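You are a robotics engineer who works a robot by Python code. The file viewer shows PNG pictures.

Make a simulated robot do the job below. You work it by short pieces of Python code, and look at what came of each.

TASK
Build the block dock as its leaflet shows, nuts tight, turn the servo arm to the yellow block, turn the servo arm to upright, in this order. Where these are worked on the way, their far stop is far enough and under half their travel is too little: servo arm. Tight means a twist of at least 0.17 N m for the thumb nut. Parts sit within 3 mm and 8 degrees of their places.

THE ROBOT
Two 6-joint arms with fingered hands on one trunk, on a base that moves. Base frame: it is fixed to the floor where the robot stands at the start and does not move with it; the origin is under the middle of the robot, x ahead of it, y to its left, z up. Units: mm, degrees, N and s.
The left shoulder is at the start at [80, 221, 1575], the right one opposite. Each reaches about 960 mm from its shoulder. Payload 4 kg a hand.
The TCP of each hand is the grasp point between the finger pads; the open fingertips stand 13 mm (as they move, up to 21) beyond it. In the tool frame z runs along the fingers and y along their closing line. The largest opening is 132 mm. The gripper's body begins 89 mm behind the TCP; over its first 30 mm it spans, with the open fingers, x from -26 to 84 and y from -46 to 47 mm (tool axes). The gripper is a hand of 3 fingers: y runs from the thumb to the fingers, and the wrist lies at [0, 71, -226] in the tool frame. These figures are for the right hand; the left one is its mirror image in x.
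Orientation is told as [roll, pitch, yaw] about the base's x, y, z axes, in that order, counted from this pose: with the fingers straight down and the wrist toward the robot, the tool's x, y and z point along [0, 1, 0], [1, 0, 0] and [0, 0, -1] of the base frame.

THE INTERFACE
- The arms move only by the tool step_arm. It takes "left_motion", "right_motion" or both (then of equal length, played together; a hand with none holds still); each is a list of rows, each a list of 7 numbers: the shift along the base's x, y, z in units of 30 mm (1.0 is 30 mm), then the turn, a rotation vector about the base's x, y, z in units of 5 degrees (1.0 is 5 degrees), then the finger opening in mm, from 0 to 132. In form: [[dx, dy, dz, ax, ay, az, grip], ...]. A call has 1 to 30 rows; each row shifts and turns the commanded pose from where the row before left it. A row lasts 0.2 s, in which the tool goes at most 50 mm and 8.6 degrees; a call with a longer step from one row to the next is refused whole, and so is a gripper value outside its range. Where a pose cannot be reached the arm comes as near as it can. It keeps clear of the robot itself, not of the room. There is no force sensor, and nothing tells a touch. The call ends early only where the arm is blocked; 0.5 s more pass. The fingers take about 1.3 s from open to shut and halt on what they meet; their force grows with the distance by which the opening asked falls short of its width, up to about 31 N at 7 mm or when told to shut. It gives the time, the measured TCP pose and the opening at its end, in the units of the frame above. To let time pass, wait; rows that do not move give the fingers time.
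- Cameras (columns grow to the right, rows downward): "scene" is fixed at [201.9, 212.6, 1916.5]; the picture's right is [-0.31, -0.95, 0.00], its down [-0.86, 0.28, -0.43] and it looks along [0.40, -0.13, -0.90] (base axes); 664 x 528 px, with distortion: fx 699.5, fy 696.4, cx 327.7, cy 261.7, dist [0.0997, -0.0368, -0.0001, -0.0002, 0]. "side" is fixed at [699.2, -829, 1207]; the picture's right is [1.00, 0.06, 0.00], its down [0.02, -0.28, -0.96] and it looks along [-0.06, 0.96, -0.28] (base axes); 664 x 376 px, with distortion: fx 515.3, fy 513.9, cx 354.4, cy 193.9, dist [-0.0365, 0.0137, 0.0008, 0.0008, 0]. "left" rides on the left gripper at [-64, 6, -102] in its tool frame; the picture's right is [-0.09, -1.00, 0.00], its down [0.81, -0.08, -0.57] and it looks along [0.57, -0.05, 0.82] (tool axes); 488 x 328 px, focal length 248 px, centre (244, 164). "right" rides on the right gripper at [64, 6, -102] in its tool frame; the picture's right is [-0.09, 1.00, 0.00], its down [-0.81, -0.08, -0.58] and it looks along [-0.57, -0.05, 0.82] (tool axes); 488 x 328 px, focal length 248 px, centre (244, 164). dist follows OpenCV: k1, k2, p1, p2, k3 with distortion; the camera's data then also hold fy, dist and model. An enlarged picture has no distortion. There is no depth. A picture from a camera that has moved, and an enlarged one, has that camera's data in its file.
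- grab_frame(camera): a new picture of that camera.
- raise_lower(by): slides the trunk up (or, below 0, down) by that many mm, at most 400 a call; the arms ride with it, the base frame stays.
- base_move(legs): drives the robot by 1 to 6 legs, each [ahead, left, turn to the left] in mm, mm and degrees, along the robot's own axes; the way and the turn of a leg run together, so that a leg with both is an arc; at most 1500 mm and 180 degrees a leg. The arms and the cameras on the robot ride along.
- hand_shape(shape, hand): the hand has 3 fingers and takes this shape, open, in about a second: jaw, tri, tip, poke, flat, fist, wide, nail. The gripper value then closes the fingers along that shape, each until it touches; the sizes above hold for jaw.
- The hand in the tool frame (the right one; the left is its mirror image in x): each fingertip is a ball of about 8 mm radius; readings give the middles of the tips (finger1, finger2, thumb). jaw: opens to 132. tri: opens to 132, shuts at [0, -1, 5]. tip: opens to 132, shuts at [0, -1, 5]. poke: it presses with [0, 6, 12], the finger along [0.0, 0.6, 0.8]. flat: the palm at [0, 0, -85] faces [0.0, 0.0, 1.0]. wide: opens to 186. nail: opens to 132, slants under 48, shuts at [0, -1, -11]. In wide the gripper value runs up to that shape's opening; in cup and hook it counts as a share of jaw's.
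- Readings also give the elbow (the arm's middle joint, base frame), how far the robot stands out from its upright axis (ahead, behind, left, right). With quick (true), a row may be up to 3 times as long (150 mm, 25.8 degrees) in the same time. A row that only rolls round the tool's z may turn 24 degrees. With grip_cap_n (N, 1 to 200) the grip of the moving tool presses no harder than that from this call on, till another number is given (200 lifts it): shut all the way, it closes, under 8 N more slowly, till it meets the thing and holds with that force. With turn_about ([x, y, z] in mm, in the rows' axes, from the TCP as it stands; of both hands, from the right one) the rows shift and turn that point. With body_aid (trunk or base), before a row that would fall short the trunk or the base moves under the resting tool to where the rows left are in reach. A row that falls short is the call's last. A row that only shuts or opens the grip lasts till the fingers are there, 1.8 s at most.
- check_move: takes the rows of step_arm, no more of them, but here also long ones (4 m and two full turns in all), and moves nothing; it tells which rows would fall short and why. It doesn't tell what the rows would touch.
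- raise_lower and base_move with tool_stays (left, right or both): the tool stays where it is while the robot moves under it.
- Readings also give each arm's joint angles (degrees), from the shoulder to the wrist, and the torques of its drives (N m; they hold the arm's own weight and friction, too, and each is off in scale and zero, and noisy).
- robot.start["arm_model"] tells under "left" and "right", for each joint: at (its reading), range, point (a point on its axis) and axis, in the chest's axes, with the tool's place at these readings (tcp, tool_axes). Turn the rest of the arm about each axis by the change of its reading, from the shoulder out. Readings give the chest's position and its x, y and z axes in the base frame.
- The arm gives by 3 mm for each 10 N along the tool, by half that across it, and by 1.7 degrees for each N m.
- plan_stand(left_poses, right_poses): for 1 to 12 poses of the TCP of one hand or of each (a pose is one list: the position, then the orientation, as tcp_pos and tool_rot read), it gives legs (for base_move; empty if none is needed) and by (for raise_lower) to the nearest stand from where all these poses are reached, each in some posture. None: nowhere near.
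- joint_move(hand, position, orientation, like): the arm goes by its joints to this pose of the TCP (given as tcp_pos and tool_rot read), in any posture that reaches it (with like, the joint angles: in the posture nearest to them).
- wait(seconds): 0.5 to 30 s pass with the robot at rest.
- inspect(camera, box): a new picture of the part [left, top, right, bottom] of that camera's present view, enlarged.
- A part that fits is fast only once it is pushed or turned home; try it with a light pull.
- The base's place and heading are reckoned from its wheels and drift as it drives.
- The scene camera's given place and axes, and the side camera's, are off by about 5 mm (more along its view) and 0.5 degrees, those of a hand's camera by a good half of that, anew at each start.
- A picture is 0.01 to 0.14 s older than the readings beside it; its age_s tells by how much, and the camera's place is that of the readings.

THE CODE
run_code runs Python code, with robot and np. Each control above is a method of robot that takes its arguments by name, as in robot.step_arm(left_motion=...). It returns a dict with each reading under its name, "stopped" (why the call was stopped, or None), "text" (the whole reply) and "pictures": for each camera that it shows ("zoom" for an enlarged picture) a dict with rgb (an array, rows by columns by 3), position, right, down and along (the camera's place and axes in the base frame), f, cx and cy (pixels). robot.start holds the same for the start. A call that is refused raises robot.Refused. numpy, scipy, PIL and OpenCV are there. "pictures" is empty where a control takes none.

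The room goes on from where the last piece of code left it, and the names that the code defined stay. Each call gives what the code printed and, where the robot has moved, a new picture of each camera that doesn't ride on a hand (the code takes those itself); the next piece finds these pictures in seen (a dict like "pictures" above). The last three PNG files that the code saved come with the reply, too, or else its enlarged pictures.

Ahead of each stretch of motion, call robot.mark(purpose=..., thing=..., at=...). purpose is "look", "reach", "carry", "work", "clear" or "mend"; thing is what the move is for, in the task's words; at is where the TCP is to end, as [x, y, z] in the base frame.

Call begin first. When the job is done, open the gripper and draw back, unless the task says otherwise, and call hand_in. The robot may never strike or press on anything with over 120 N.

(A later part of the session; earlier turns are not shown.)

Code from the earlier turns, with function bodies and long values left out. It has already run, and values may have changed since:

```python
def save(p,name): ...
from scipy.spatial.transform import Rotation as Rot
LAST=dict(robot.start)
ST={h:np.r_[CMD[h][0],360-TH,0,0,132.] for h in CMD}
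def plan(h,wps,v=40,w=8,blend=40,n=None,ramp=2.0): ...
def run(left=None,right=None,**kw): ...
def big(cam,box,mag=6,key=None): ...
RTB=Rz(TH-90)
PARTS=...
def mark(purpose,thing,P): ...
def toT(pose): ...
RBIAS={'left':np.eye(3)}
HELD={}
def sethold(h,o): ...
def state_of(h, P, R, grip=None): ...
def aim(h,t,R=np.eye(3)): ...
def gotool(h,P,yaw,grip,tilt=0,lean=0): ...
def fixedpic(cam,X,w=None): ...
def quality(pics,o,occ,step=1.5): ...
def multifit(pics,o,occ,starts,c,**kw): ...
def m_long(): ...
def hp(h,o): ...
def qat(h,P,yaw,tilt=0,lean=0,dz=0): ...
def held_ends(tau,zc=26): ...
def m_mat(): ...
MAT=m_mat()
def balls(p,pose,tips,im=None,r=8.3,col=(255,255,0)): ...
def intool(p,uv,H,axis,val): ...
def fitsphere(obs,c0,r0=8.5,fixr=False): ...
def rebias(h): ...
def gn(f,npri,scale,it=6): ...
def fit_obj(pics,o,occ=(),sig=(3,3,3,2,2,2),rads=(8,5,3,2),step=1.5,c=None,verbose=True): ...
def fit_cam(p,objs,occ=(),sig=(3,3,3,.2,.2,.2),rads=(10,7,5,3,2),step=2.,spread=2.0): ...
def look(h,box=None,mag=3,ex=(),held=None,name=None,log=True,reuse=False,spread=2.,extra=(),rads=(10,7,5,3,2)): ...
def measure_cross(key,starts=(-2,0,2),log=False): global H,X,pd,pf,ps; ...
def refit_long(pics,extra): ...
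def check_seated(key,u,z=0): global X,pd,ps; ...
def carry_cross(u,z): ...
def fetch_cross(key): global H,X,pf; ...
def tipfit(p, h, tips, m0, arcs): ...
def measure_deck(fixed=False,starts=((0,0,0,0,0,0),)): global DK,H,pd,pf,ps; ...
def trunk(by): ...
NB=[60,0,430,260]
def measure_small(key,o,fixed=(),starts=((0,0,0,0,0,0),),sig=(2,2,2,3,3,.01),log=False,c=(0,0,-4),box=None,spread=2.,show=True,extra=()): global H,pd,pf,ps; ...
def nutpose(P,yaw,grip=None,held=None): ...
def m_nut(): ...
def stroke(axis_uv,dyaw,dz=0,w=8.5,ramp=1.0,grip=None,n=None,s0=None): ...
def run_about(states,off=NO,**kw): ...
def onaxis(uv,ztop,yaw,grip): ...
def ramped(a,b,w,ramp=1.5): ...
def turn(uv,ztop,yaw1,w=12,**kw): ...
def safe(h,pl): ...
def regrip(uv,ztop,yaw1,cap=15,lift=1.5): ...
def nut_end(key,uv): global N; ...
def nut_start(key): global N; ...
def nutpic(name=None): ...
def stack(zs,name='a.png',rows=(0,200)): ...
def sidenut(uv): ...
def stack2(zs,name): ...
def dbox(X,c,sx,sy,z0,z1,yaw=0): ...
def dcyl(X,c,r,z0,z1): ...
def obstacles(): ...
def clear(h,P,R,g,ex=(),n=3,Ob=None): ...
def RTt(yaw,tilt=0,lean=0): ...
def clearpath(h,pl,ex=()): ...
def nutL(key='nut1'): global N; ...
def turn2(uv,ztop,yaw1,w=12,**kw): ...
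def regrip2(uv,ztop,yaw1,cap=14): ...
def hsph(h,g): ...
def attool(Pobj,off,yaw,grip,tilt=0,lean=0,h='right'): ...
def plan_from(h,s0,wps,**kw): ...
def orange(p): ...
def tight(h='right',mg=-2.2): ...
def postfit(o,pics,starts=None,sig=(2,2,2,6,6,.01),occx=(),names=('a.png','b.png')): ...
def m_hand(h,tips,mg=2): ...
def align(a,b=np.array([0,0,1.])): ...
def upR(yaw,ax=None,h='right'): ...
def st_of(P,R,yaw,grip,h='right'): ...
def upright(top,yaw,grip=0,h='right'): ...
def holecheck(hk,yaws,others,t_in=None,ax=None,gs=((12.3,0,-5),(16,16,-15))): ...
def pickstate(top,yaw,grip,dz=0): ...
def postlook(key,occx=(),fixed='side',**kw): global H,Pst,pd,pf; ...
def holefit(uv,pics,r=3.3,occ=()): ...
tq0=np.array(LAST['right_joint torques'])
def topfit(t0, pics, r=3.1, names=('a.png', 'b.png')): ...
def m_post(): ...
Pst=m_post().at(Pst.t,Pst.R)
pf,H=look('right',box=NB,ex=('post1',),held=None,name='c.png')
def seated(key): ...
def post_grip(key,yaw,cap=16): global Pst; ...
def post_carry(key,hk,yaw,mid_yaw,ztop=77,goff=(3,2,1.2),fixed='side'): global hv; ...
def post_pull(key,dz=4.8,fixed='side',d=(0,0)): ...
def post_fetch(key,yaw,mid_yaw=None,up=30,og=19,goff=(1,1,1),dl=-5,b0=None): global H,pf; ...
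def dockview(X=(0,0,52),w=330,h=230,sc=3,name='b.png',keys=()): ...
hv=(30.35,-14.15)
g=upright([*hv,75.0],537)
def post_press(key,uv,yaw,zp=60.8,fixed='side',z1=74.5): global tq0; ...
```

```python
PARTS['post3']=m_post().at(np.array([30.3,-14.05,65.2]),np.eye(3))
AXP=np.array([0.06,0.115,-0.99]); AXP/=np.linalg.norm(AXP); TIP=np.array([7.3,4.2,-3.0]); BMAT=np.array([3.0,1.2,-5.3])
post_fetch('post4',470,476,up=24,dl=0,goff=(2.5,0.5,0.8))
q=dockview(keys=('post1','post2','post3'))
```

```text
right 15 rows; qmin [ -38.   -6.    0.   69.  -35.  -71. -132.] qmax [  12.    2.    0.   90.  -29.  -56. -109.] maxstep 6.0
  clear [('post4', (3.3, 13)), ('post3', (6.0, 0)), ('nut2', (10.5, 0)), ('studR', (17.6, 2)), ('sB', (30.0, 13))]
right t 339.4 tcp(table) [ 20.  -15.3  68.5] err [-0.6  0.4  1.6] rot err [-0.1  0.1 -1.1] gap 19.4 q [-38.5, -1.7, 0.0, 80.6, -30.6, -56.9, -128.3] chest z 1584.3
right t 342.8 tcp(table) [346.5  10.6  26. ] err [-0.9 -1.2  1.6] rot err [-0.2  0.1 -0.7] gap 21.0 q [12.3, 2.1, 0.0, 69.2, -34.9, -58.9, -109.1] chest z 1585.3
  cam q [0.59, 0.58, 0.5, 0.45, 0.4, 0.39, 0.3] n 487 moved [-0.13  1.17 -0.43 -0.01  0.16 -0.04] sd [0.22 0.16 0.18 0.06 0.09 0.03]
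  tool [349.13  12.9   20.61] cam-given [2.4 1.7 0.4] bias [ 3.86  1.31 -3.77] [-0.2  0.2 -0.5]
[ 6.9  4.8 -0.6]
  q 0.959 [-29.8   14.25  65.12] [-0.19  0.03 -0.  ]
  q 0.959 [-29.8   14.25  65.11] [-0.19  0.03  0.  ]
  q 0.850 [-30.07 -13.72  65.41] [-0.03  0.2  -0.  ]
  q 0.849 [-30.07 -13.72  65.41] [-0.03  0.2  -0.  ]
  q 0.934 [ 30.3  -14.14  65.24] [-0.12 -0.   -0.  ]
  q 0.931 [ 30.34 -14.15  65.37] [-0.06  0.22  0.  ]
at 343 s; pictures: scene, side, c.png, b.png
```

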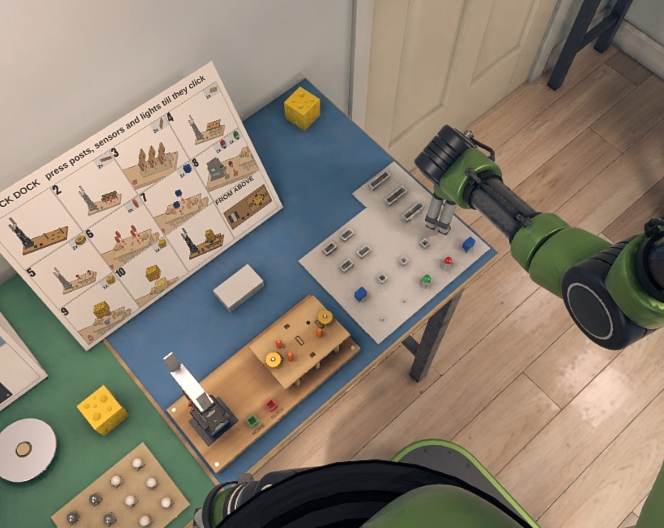

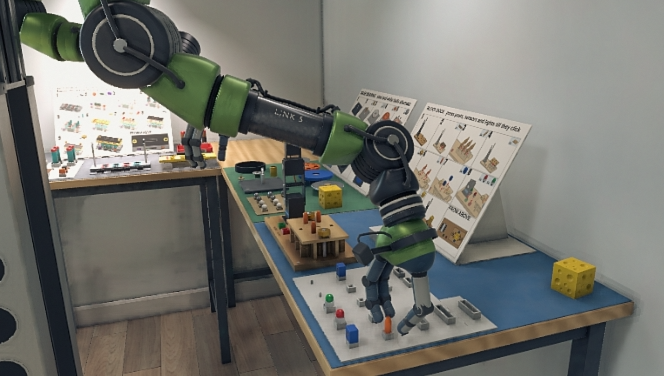

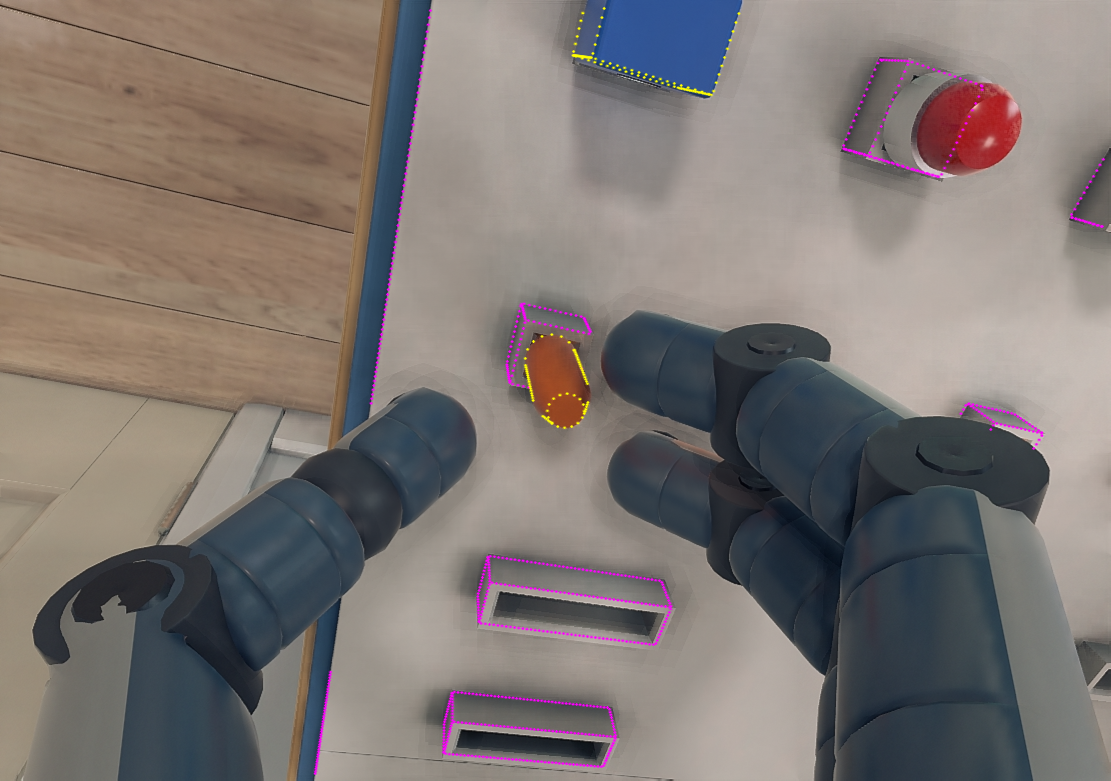

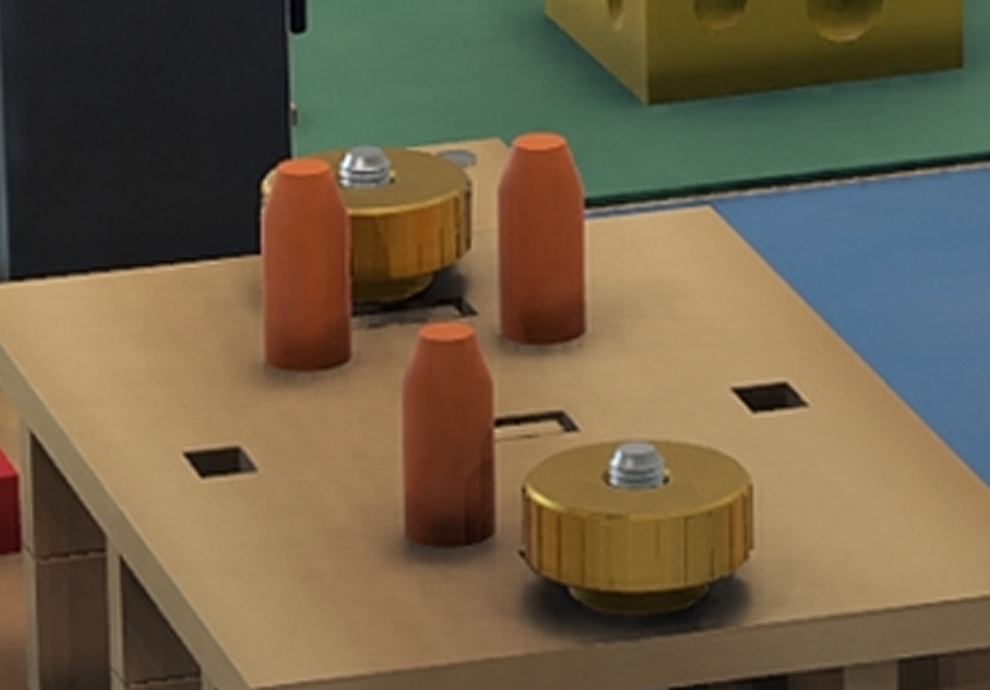

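```python
TIP=np.array([7.2,4.3,-2.7]); post_grip('post4',470)
```

```text
right t 345.0 tcp(table) [345.7   9.   23. ] err [-2.4 -1.1  0.7] rot err [-0.1  0.1 -0.9] gap 0.2 q [12.1, 2.4, 0.0, 68.4, -35.1, -59.0, -108.1] chest z 1585.3
[[11.9, 11.1, 6.1], [-11.7, 1.5, 2.6], [0.0, -5.9, 3.3]]
  cam q [0.56, 0.53, 0.51, 0.51, 0.5, 0.49, 0.32] n 368 moved [-1.45  0.4   0.12  0.07  0.11 -0.04] sd [0.27 0.2  0.21 0.08 0.11 0.04]
  tool [348.22  12.77  17.74] cam-given [1.  0.9 0.9] bias [ 3.66  1.34 -4.61] [-0.1  0.1 -0.8]
  q 0.694 [344.66   7.07  23.82] [  4.28  -4.73 -70.58]
  q 0.692 [344.66   7.07  23.83] [  4.25  -4.74 -70.25]
  q 0.476 [343.91   8.03  21.6 ] [  6.02  -9.55 -70.84]
  in hand [ 4.5   5.93 -5.18]
  sd [0.1 0.1 0.2 0.5 0.5 0. ] axis(T) [-5.6  3. ] axis(tool) [-1.3 10.8] foot [347.    5.8  -0. ]
at 345 s; pictures: scene, side, a.png, b.png
```

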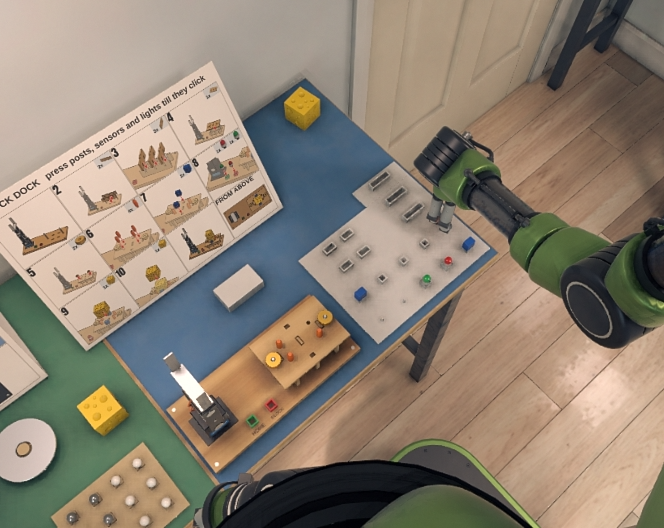

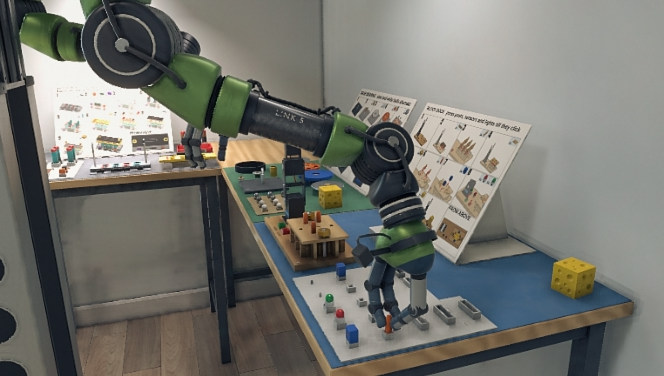

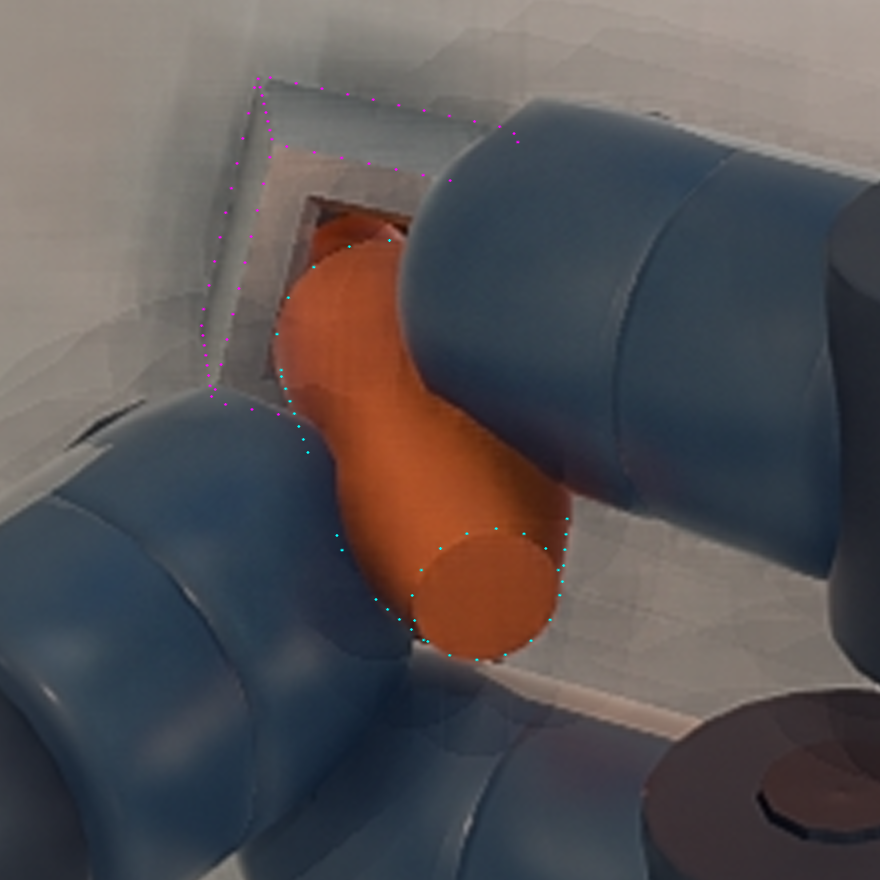

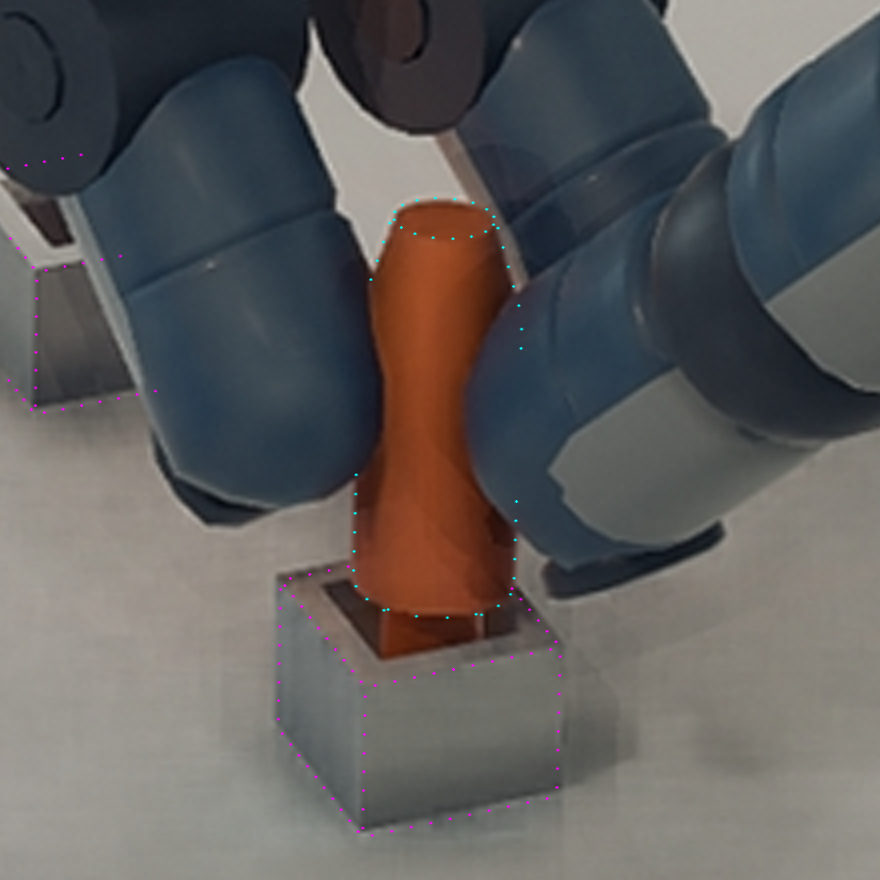

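```python
print('was at',H.R.T@(PARTS['post4'].t-H.t))
o=ST['right'].copy(); o[6]=16; TIP=np.array([7.7,4.3,-2.8]); g=pickstate(PARTS['post4'].t,470,16); print(RTt(470).T@RTB.T@(g-o)[:3])
mark('mend','post',g[:3]); run(right=np.array([o,g]))
pf,H=look('right',box=NB,name='c.png'); print(H.R.T@(PARTS['post4'].t-H.t))
o4=PARTS['post4'].at(PARTS['post4'].t.copy(),np.eye(3)); o4=multifit([pf,fixedpic('side',o4.t)],o4,[tight(),MAT],[(0,0,0,0,0,0)],(0,0,-10),sig=(1,1,.3,2,2,.01),rads=(6,4,3,2),step=.7); print(H.R.T@(o4.t-H.t))
```

```text
was at [ 7.4  4.2 -3.6]
[-0.4 -0.2 -0.7]
right t 346.4 tcp(table) [345.6  11.2  23.9] err [-0.6 -1.1  0.8] rot err [ 0.  -0.1 -1.1] gap 15.9 q [12.0, 2.4, 0.0, 68.5, -35.1, -59.1, -108.1] chest z 1585.3
  cam q [0.55, 0.55, 0.5, 0.5, 0.49, 0.45, 0.31] n 456 moved [-0.28  0.68  0.11  0.2   0.19  0.07] sd [0.25 0.19 0.19 0.07 0.1  0.04]
  tool [347.88  13.38  18.26] cam-given [2.2 1.2 0.9] bias [ 3.3  1.5 -4.8] [-0.   0.2 -1. ]
[ 8.  4. -3.]
  q 0.792 [347.02   5.16  21.99] [0.54 0.41 0.  ]
[ 7.6  4.  -2.9]
at 346 s; pictures: scene, side, c.png
```

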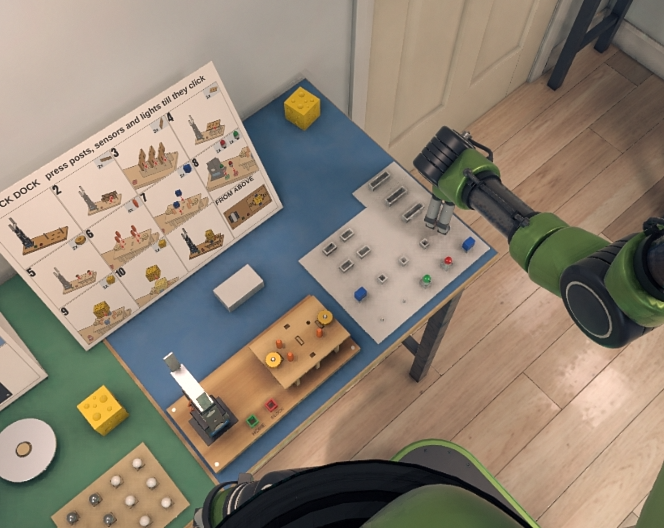

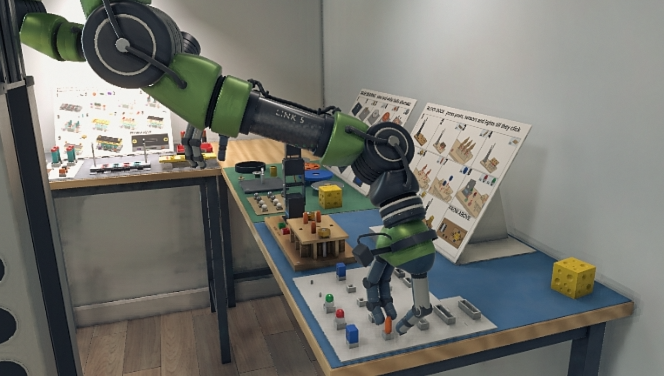

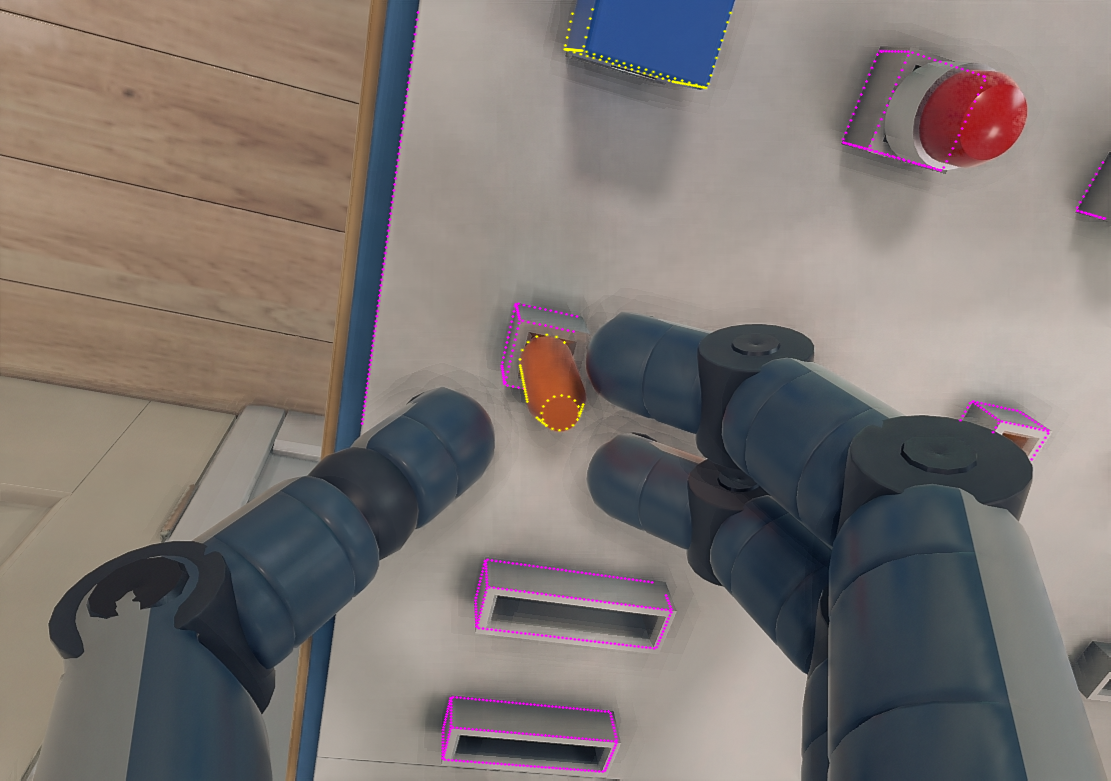

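```python
o=ST['right'].copy(); o[6]=0; mark('reach','post',o[:3]); run(right=np.array([o]),grip_cap_n=16); print(LAST['right_fingertips'])
Pst=PARTS['post4']; HELD['right']=(np.array([6.5,4.0,-4.4]),align(np.array([0,0,-1.]),AXP)@np.diag([1,-1,-1.]))
postlook('post4',[MAT],starts=[(0,0,z,a,0,0) for z in(-1,1) for a in(-3,3)])
```

```text
right t 347.7 tcp(table) [345.4  11.1  23.9] err [-0.8 -0.8  0.8] rot err [ 0.  -0.1 -1.1] gap 0.2 q [12.0, 2.3, 0.0, 68.6, -35.1, -59.1, -108.1] chest z 1585.3
[[11.7, 11.8, 6.0], [-12.0, 1.7, 1.4], [0.4, -7.3, 2.7]]
  cam q [0.56, 0.54, 0.51, 0.51, 0.5, 0.39, 0.31] n 374 moved [-1.11  1.09  0.56  0.1   0.02  0.06] sd [0.32 0.21 0.23 0.08 0.12 0.05]
  tool [347.25  13.53  18.64] cam-given [1.4 1.6 1.4] bias [ 2.67  1.66 -4.42] [-0.1  0.1 -1.1]
  q 0.761 [347.89   5.72  23.17] [ -0.88  -0.11 -70.28]
  q 0.761 [347.89   5.71  23.17] [ -0.88  -0.09 -70.3 ]
  q 0.761 [347.89   5.72  23.18] [ -0.88  -0.11 -70.33]
  in hand [ 7.83  2.51 -3.81]
  sd [0.1 0.1 0.1 0.4 0.4 0. ] axis(T) [0.8 0.4] axis(tool) [3.4 5.6] foot [347.6   5.5  -0.8]
at 348 s; pictures: scene, side, a.png, b.png
```

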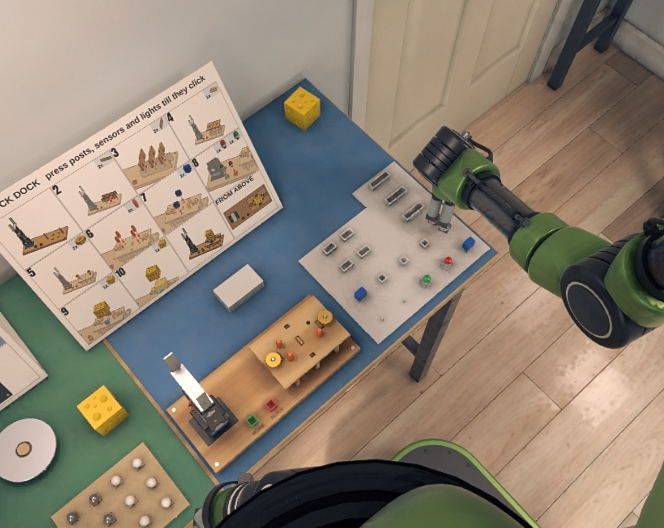

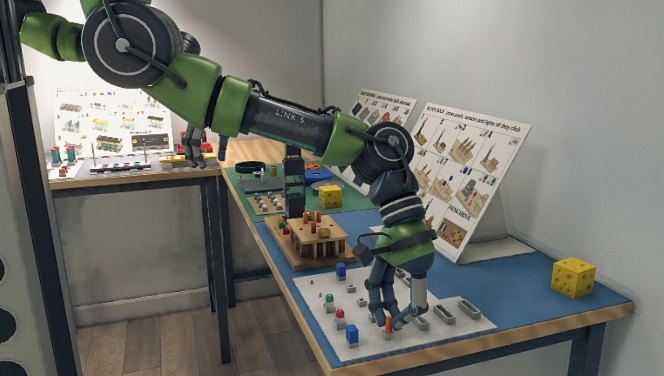

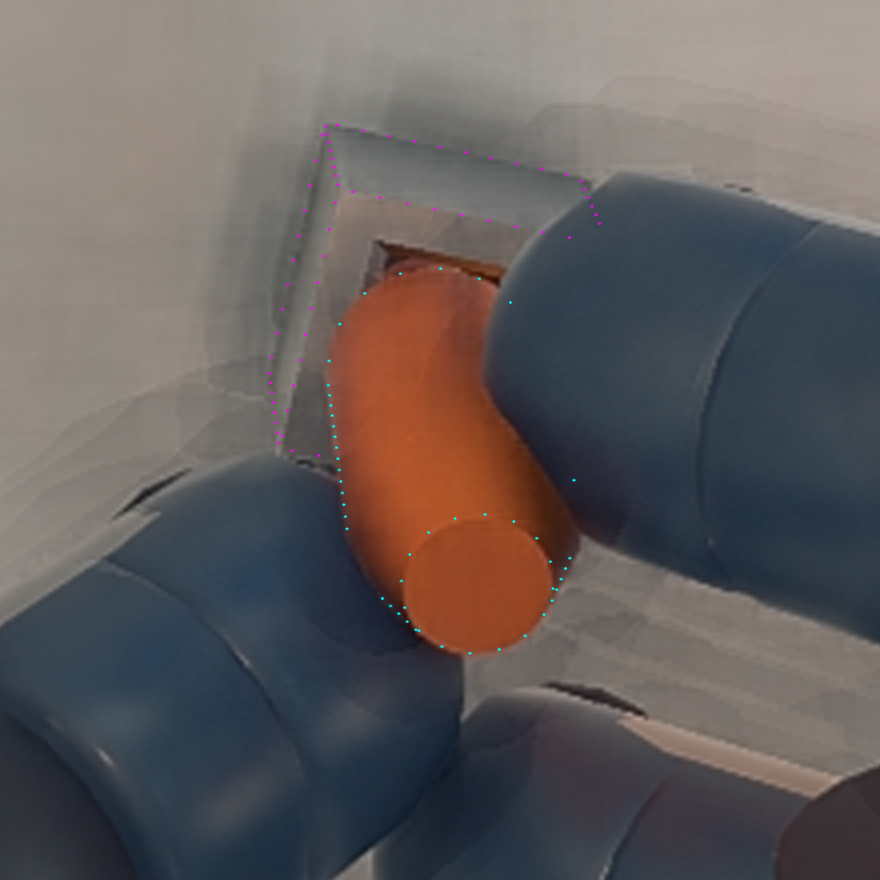

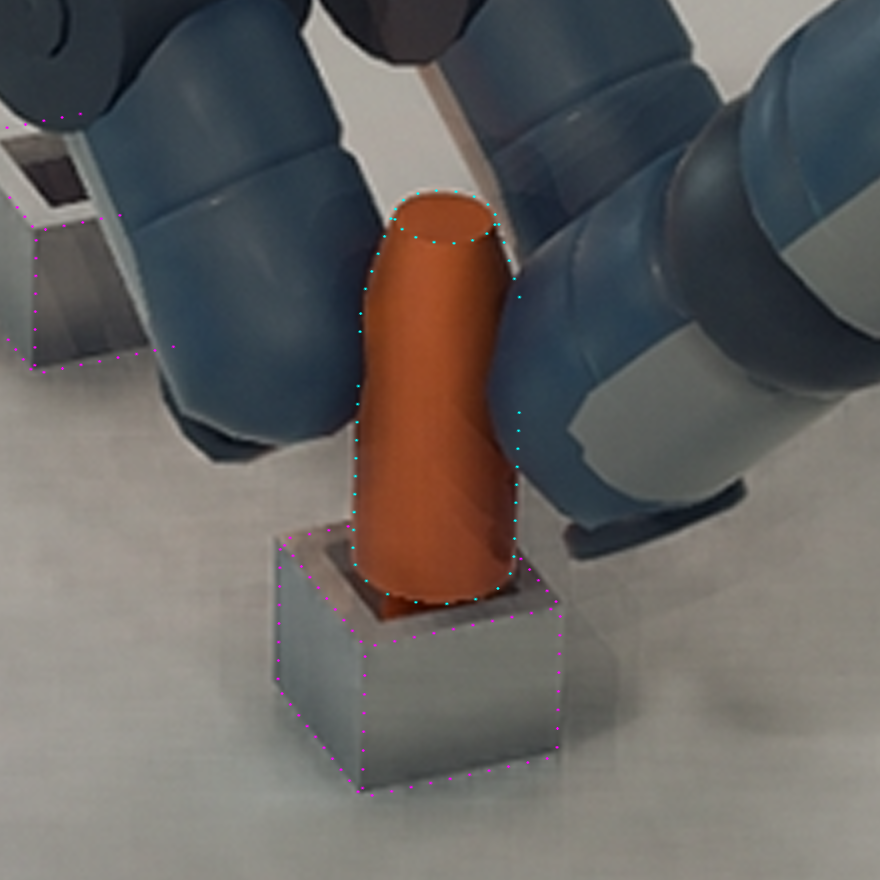

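```python
BDOCK=np.array([2.7,1.2,-4.3]); RBIAS['right']=Rot.from_rotvec([0.1,0.1,-0.8],degrees=True).as_matrix()
holecheck('RB',(465,472,480),['LB','LF','RF'],gs=((11,1,-7),(17,17,-18)))
post_carry('post4','RB',472,471,ztop=76.5,goff=(2,0.5,1.0))
```

```text
RB 465 [('deck', 3.2), ('nut2', 5.8), ('RF', 9.4), ('post3', 9.4)] [-33.  12.  65. -32. -92. -71.]
   RB 472 [('deck', 3.2), ('RF', 8.1), ('post3', 8.1), ('nut2', 8.1)] [-34.  11.  67. -33. -89. -77.]
   RB 480 [('deck', 3.2), ('RF', 6.5), ('post3', 6.6), ('nut2', 9.9)] [-34.  10.  68. -34. -85. -83.]
right 14 rows; qmin [ -34.   -2.    0.   67.  -35.  -93. -113.] qmax [ 12.  11.   0.  86. -33. -60. -77.] maxstep 7.0
  clear [('post3', (9.8, 13)), ('nut2', (12.2, 13)), ('deck', (14.5, 13)), ('studR', (19.2, 13)), ('sB', (34.0, 0))]
right t 351.7 tcp(table) [27.2 19.4 76.7] err [-1.1 -0.5  0.4] rot err [ 0.1 -0.1 -0.8] gap 0.3 q [-34.2, 10.6, 0.0, 67.5, -33.0, -89.2, -75.8] chest z 1585.6
[[11.7, 11.8, 6.0], [-11.7, 1.0, 1.9], [0.2, -6.2, 2.6]]
  cam q [0.64, 0.64, 0.64, 0.64, 0.64, 0.64, 0.61] n 606 moved [ 0.48  0.02 -0.13  0.18  0.29 -0.02] sd [0.15 0.14 0.08 0.05 0.05 0.02]
  tool [30.32 21.65 71.14] cam-given [2.5 0.5 0.9] bias [ 3.62  1.13 -5.17] [ 0.2  0.3 -0.6]
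  q 0.652 [30.36 13.21 76.15] [  2.84   2.6  -67.67]
  q 0.651 [30.36 13.22 76.15] [  2.84   2.59 -67.76]
  q 0.649 [30.35 13.22 76.13] [  2.85   2.58 -67.68]
  in hand [ 8.08  3.62 -4.23]
  sd [0.1 0.1 0.2 0.4 0.5 0. ] axis(T) [-1.6 -3.5] axis(tool) [5.7 8.6] foot [31.  14.7 52.2]
peg tip [31.3 15.1 44.6] hole (30.3, 13.9) [2.1, 17.79, -1.3, 8.84, -0.06, -0.15, -0.1]
at 352 s; pictures: scene, side, a.png, b.png
```

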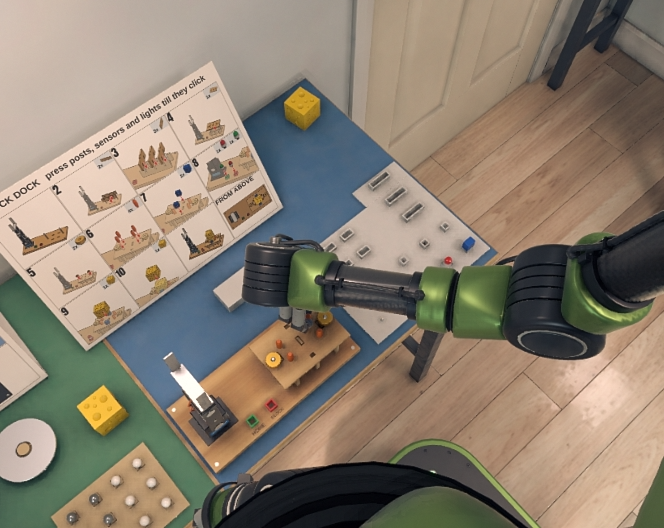

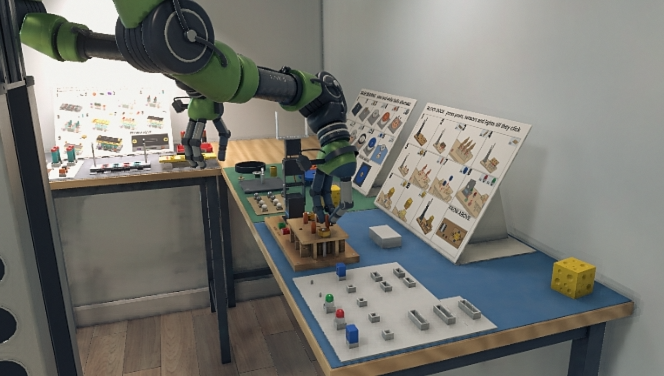

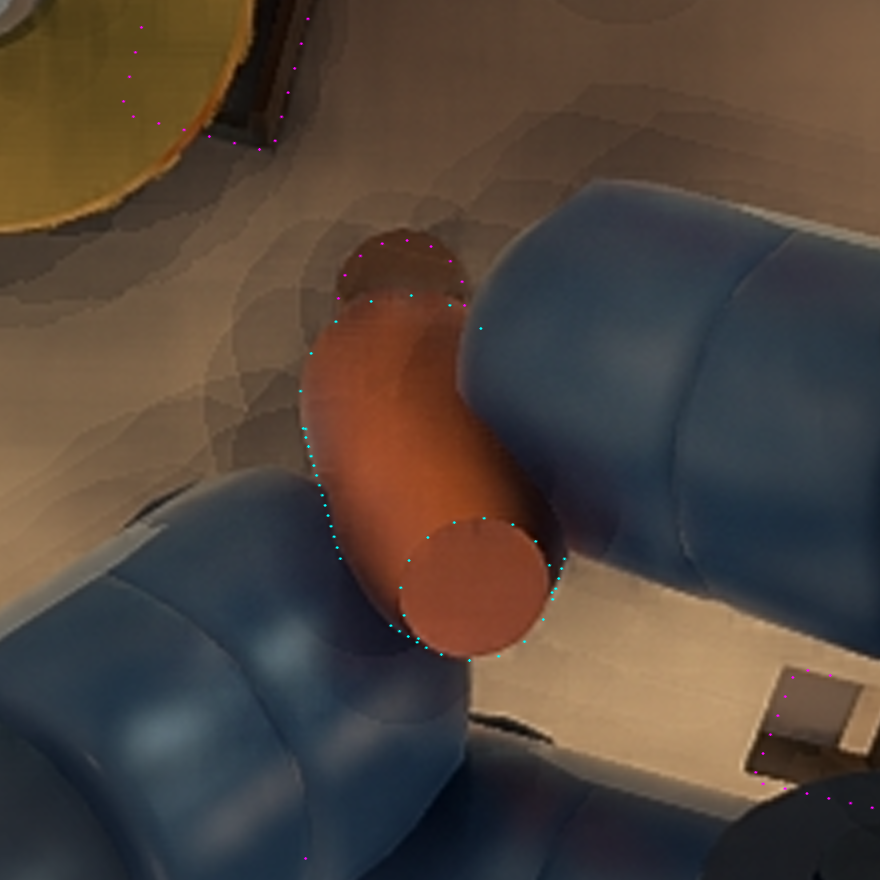

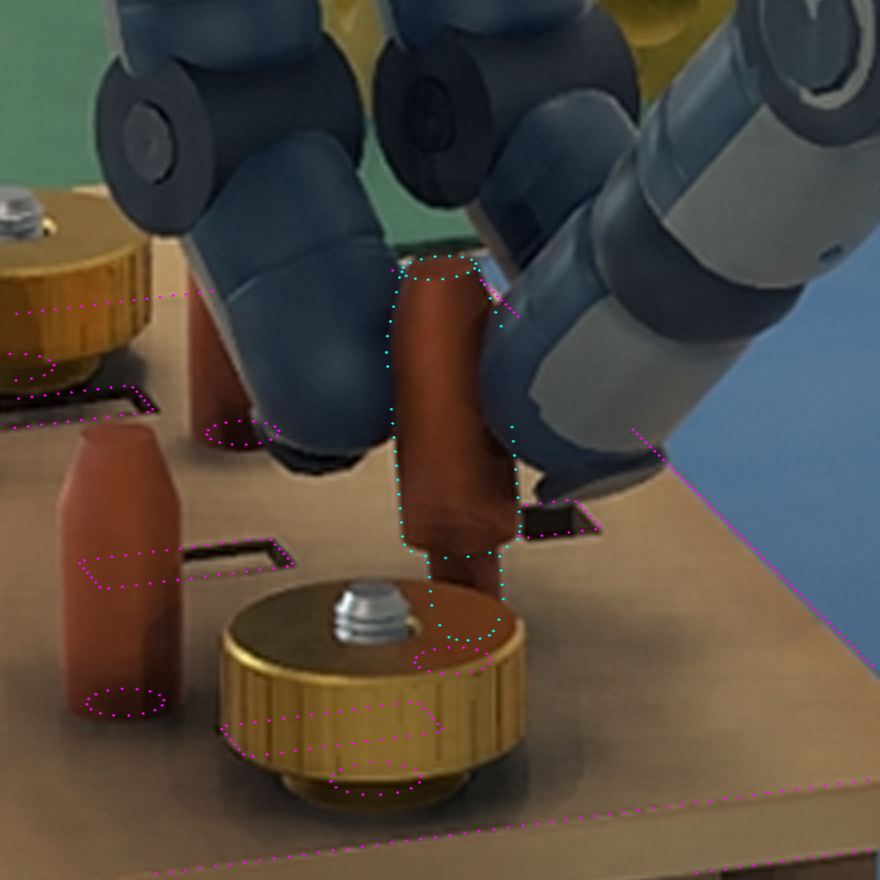

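```python
hv=(30.4,13.7)
g=upright([*hv,75.0],472); mark('carry','post',g[:3]); run(right=plan('right',[g],v=3,w=2))
postlook('post4',[PARTS['deck'],PARTS['nut2']],starts=[(0,0,z,0,0,0) for z in(-1,0,1)]); print(Pst.t+Pst.R@[0,0,-31.6])
```

```text
right t 352.7 tcp(table) [27.7 20.3 75.2] err [-0.4 -1.   0.5] rot err [ 0.  -0.1 -0.5] gap 0.1 q [-32.5, 12.1, 0.0, 65.5, -30.1, -89.2, -78.5] chest z 1585.6
  cam q [0.63, 0.63, 0.63, 0.63, 0.63, 0.62, 0.36] n 623 moved [ 0.3  -1.87 -0.31  0.38  0.05  0.08] sd [0.15 0.15 0.08 0.05 0.05 0.02]
  tool [30.04 21.67 69.73] cam-given [ 2.3 -1.4  0.7] bias [ 3.42  0.98 -4.93] [ 0.5  0.2 -0.5]
  q 0.761 [30.61 13.7  74.95] [ -0.38  -0.51 -67.74]
  q 0.760 [30.61 13.7  74.96] [ -0.38  -0.51 -67.74]
  q 0.760 [30.62 13.7  74.96] [ -0.38  -0.5  -67.74]
  in hand [ 8.05  3.15 -4.03]
  sd [0.1 0.1 0.2 0.4 0.5 0. ] axis(T) [0.2 0.6] axis(tool) [5.1 8. ] foot [30.5 13.4 50.9]
[30.5 13.4 43.4]
at 353 s; pictures: scene, side, a.png, b.png
```

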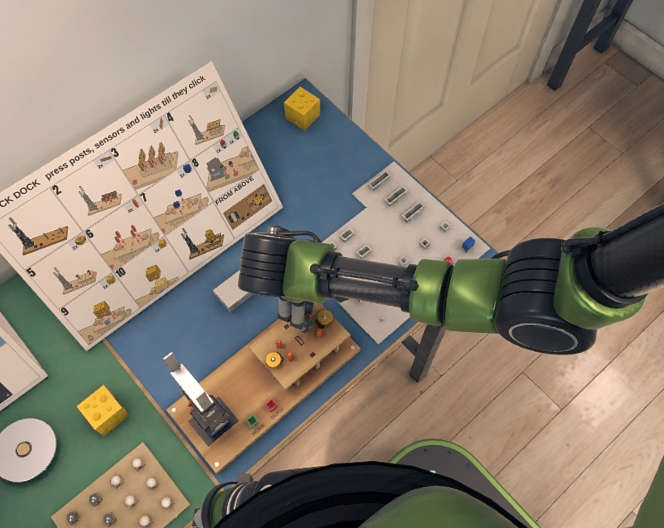

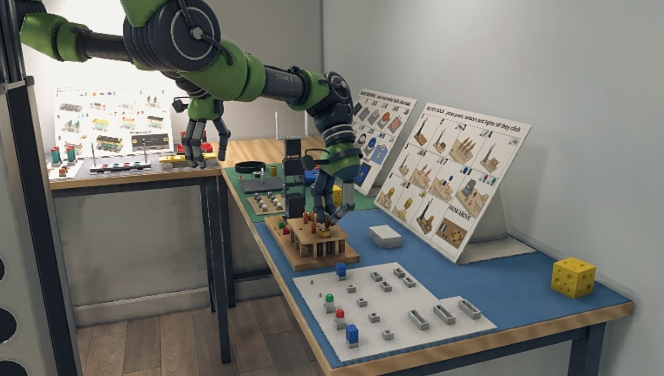

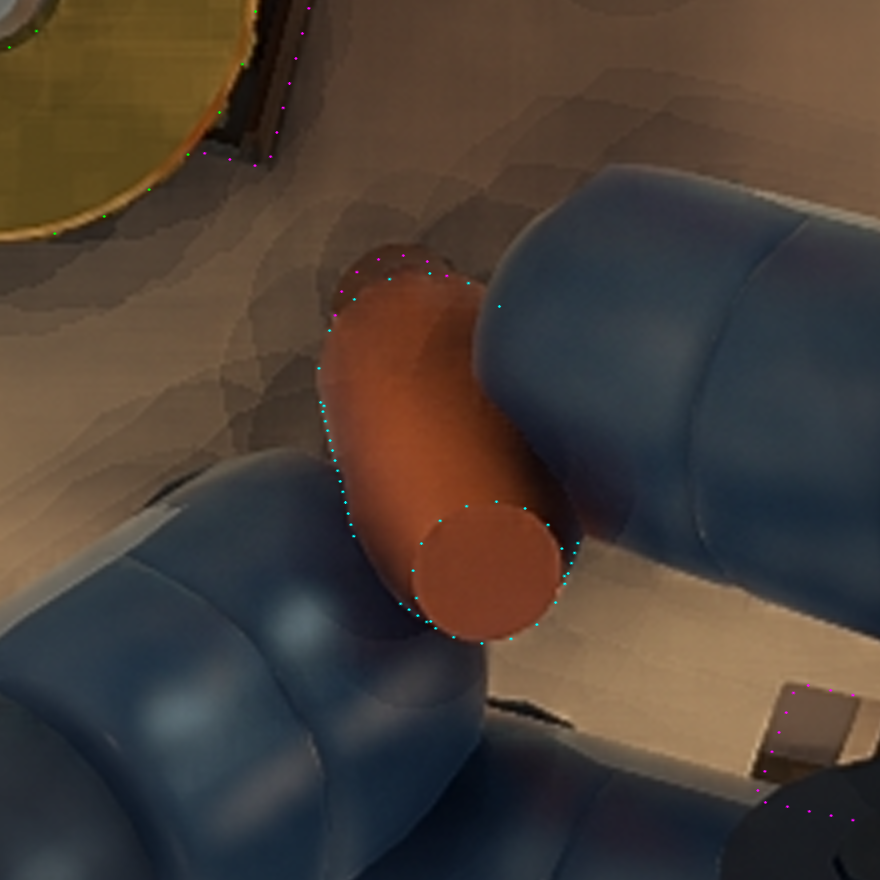

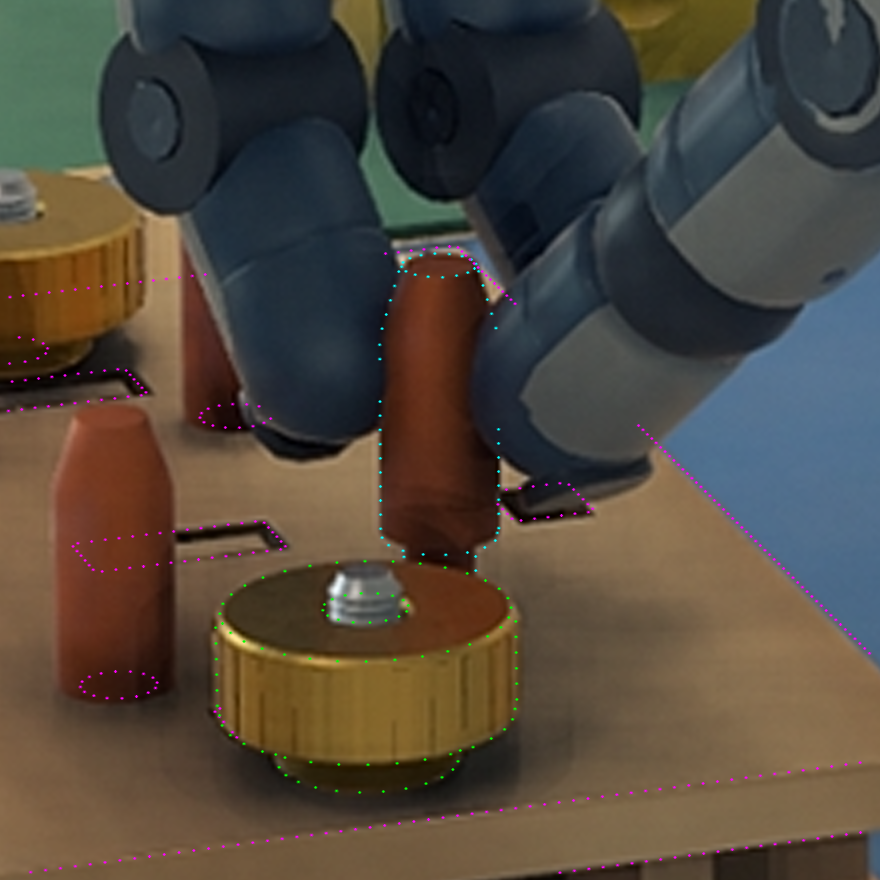

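```python
post_press('post4',(30.5,13.55),472,zp=60.4,z1=74.0)
if Pst.t[2]<65.8: post_pull('post4',5.9)
```

```text
right t 354.3 tcp(table) [27.3 19.3 64.7] err [-1.2 -0.7  4.5] rot err [-0.2  0.1 -1. ] gap 0.4 q [-32.7, 13.1, 0.0, 62.0, -30.4, -87.4, -76.7] chest z 1584.8
[[11.7, 11.8, 6.0], [-11.7, 1.0, 1.9], [0.2, -6.2, 2.6]] [ 0.  -4.4  0.6 -2.7  0.2  0.8  0.2]
  cam q [0.62, 0.62, 0.62, 0.62, 0.62, 0.61, 0.6] n 552 moved [ 0.66 -0.55 -0.52  0.18  0.2   0.12] sd [0.14 0.14 0.08 0.05 0.05 0.03]
  tool [29.74 21.87 58.72] cam-given [ 2.7 -0.1  0.5] bias [ 3.2   1.28 -1.47] [-0.1  0.2 -0.8]
  q 0.728 [30.56 13.59 64.91] [ -0.96   5.78 -68.28]
  q 0.728 [30.56 13.59 64.9 ] [ -0.95   5.77 -68.28]
  q 0.677 [30.48 13.72 64.92] [ -0.22   1.94 -68.23]
  in hand [ 8.55  3.1  -4.99]
  sd [0.1 0.1 0.3 0.8 0.8 0. ] axis(T) [ 3. -5.] axis(tool) [11.3  7.2] foot [29.3 15.7 41. ]
right t 355.2 tcp(table) [26.6 18.6 65. ] err [-1.9 -0.1 -1.1] rot err [-0.2  0.1 -1. ] gap 0.1 q [-32.8, 12.7, 0.0, 63.0, -30.4, -88.0, -76.9] chest z 1585.3
[[11.7, 11.8, 6.0], [-11.7, 1.0, 1.9], [-0.3, -6.7, 3.2]] [-0.5 -0.3  1.3  1.4 -0.1 -0.3 -0.1]
  cam q [0.62, 0.62, 0.62, 0.62, 0.61, 0.61, 0.6] n 558 moved [ 0.62 -0.71  0.39  0.31  0.14  0.1 ] sd [0.14 0.14 0.08 0.05 0.05 0.03]
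  tool [29.73 21.65 60.09] cam-given [ 2.6 -0.2  1.4] bias [ 3.19  1.06 -6.  ] [-0.1  0.2 -0.8]
  q 0.674 [30.62 13.67 64.8 ] [ -1.17   5.34 -68.33]
  q 0.673 [30.62 13.67 64.79] [ -1.14   5.28 -68.32]
  q 0.671 [30.61 13.67 64.79] [ -1.1    5.19 -68.32]
  in hand [ 8.16  2.71 -3.57]
  sd [0.1 0.1 0.3 0.9 0.8 0. ] axis(T) [ 3.1 -4.5] axis(tool) [10.9  7. ] foot [29.3 15.6 40.9]
at 355 s; pictures: scene, side, a.png, b.png
```

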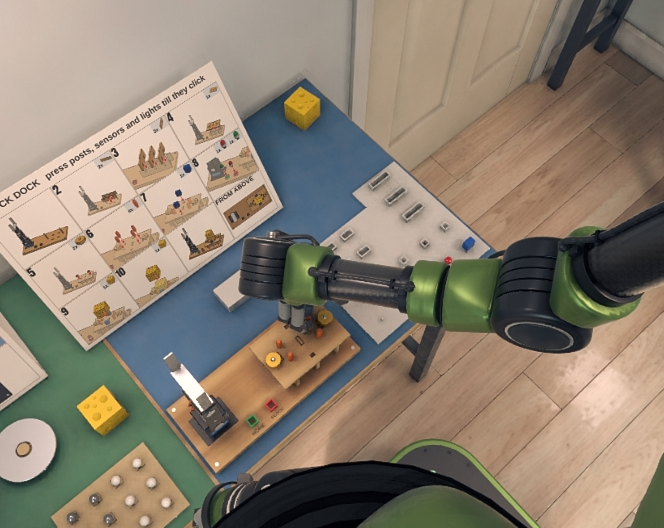

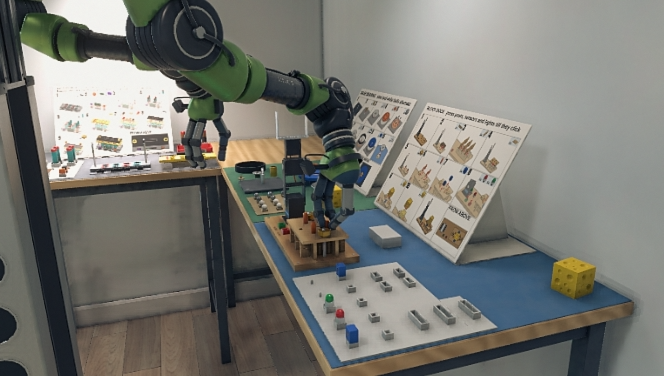

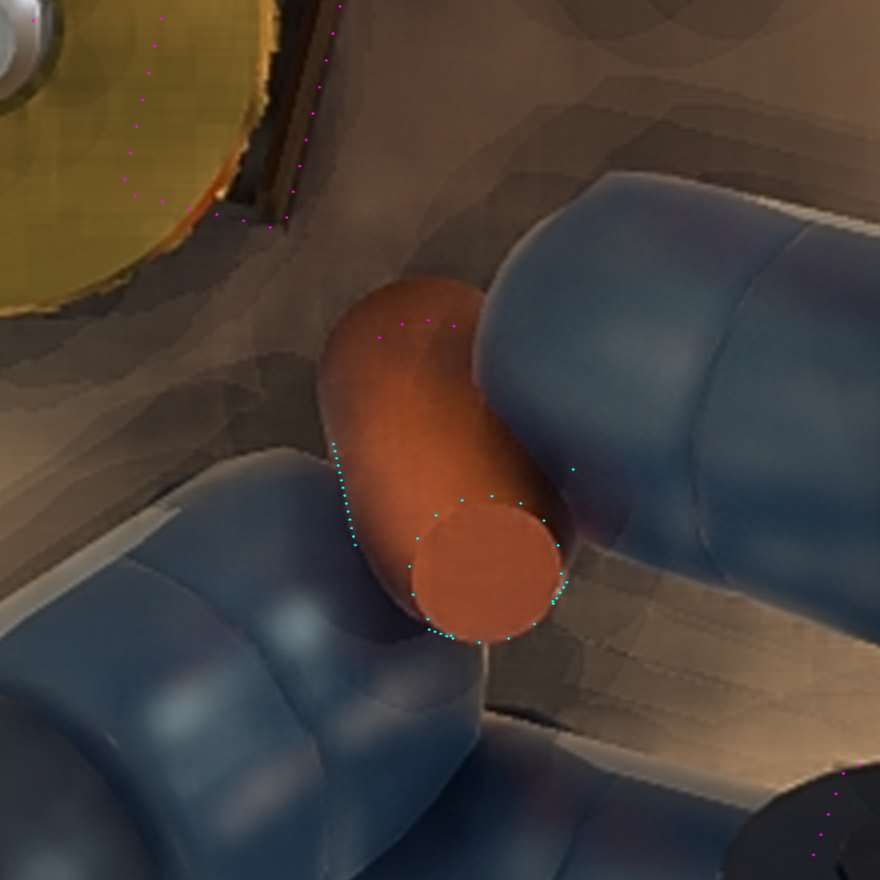

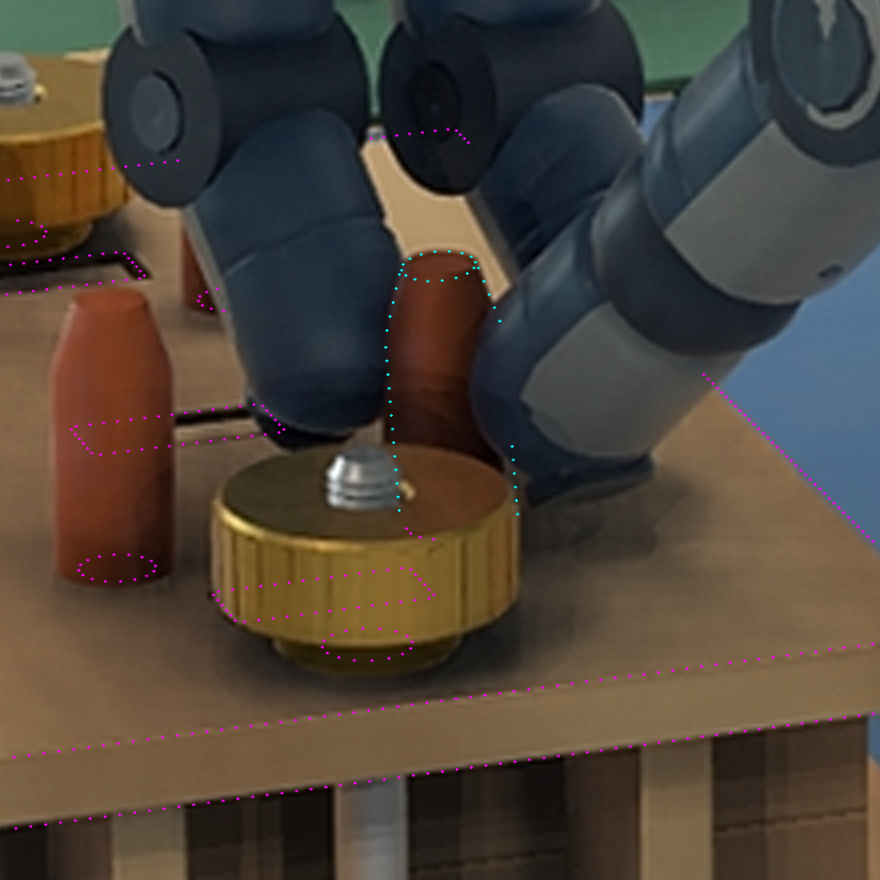

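```python
PARTS['post4']=m_post().at(np.array([30.4,13.8,65.2]),np.eye(3))
Lp=big('scene',[70,130,290,345],6); save(Lp,'a.png')
Ld=big('side',[375,150,520,262],6); save(Ld,'b.png')
```

```text
at 355 s; pictures: a.png, b.png
```

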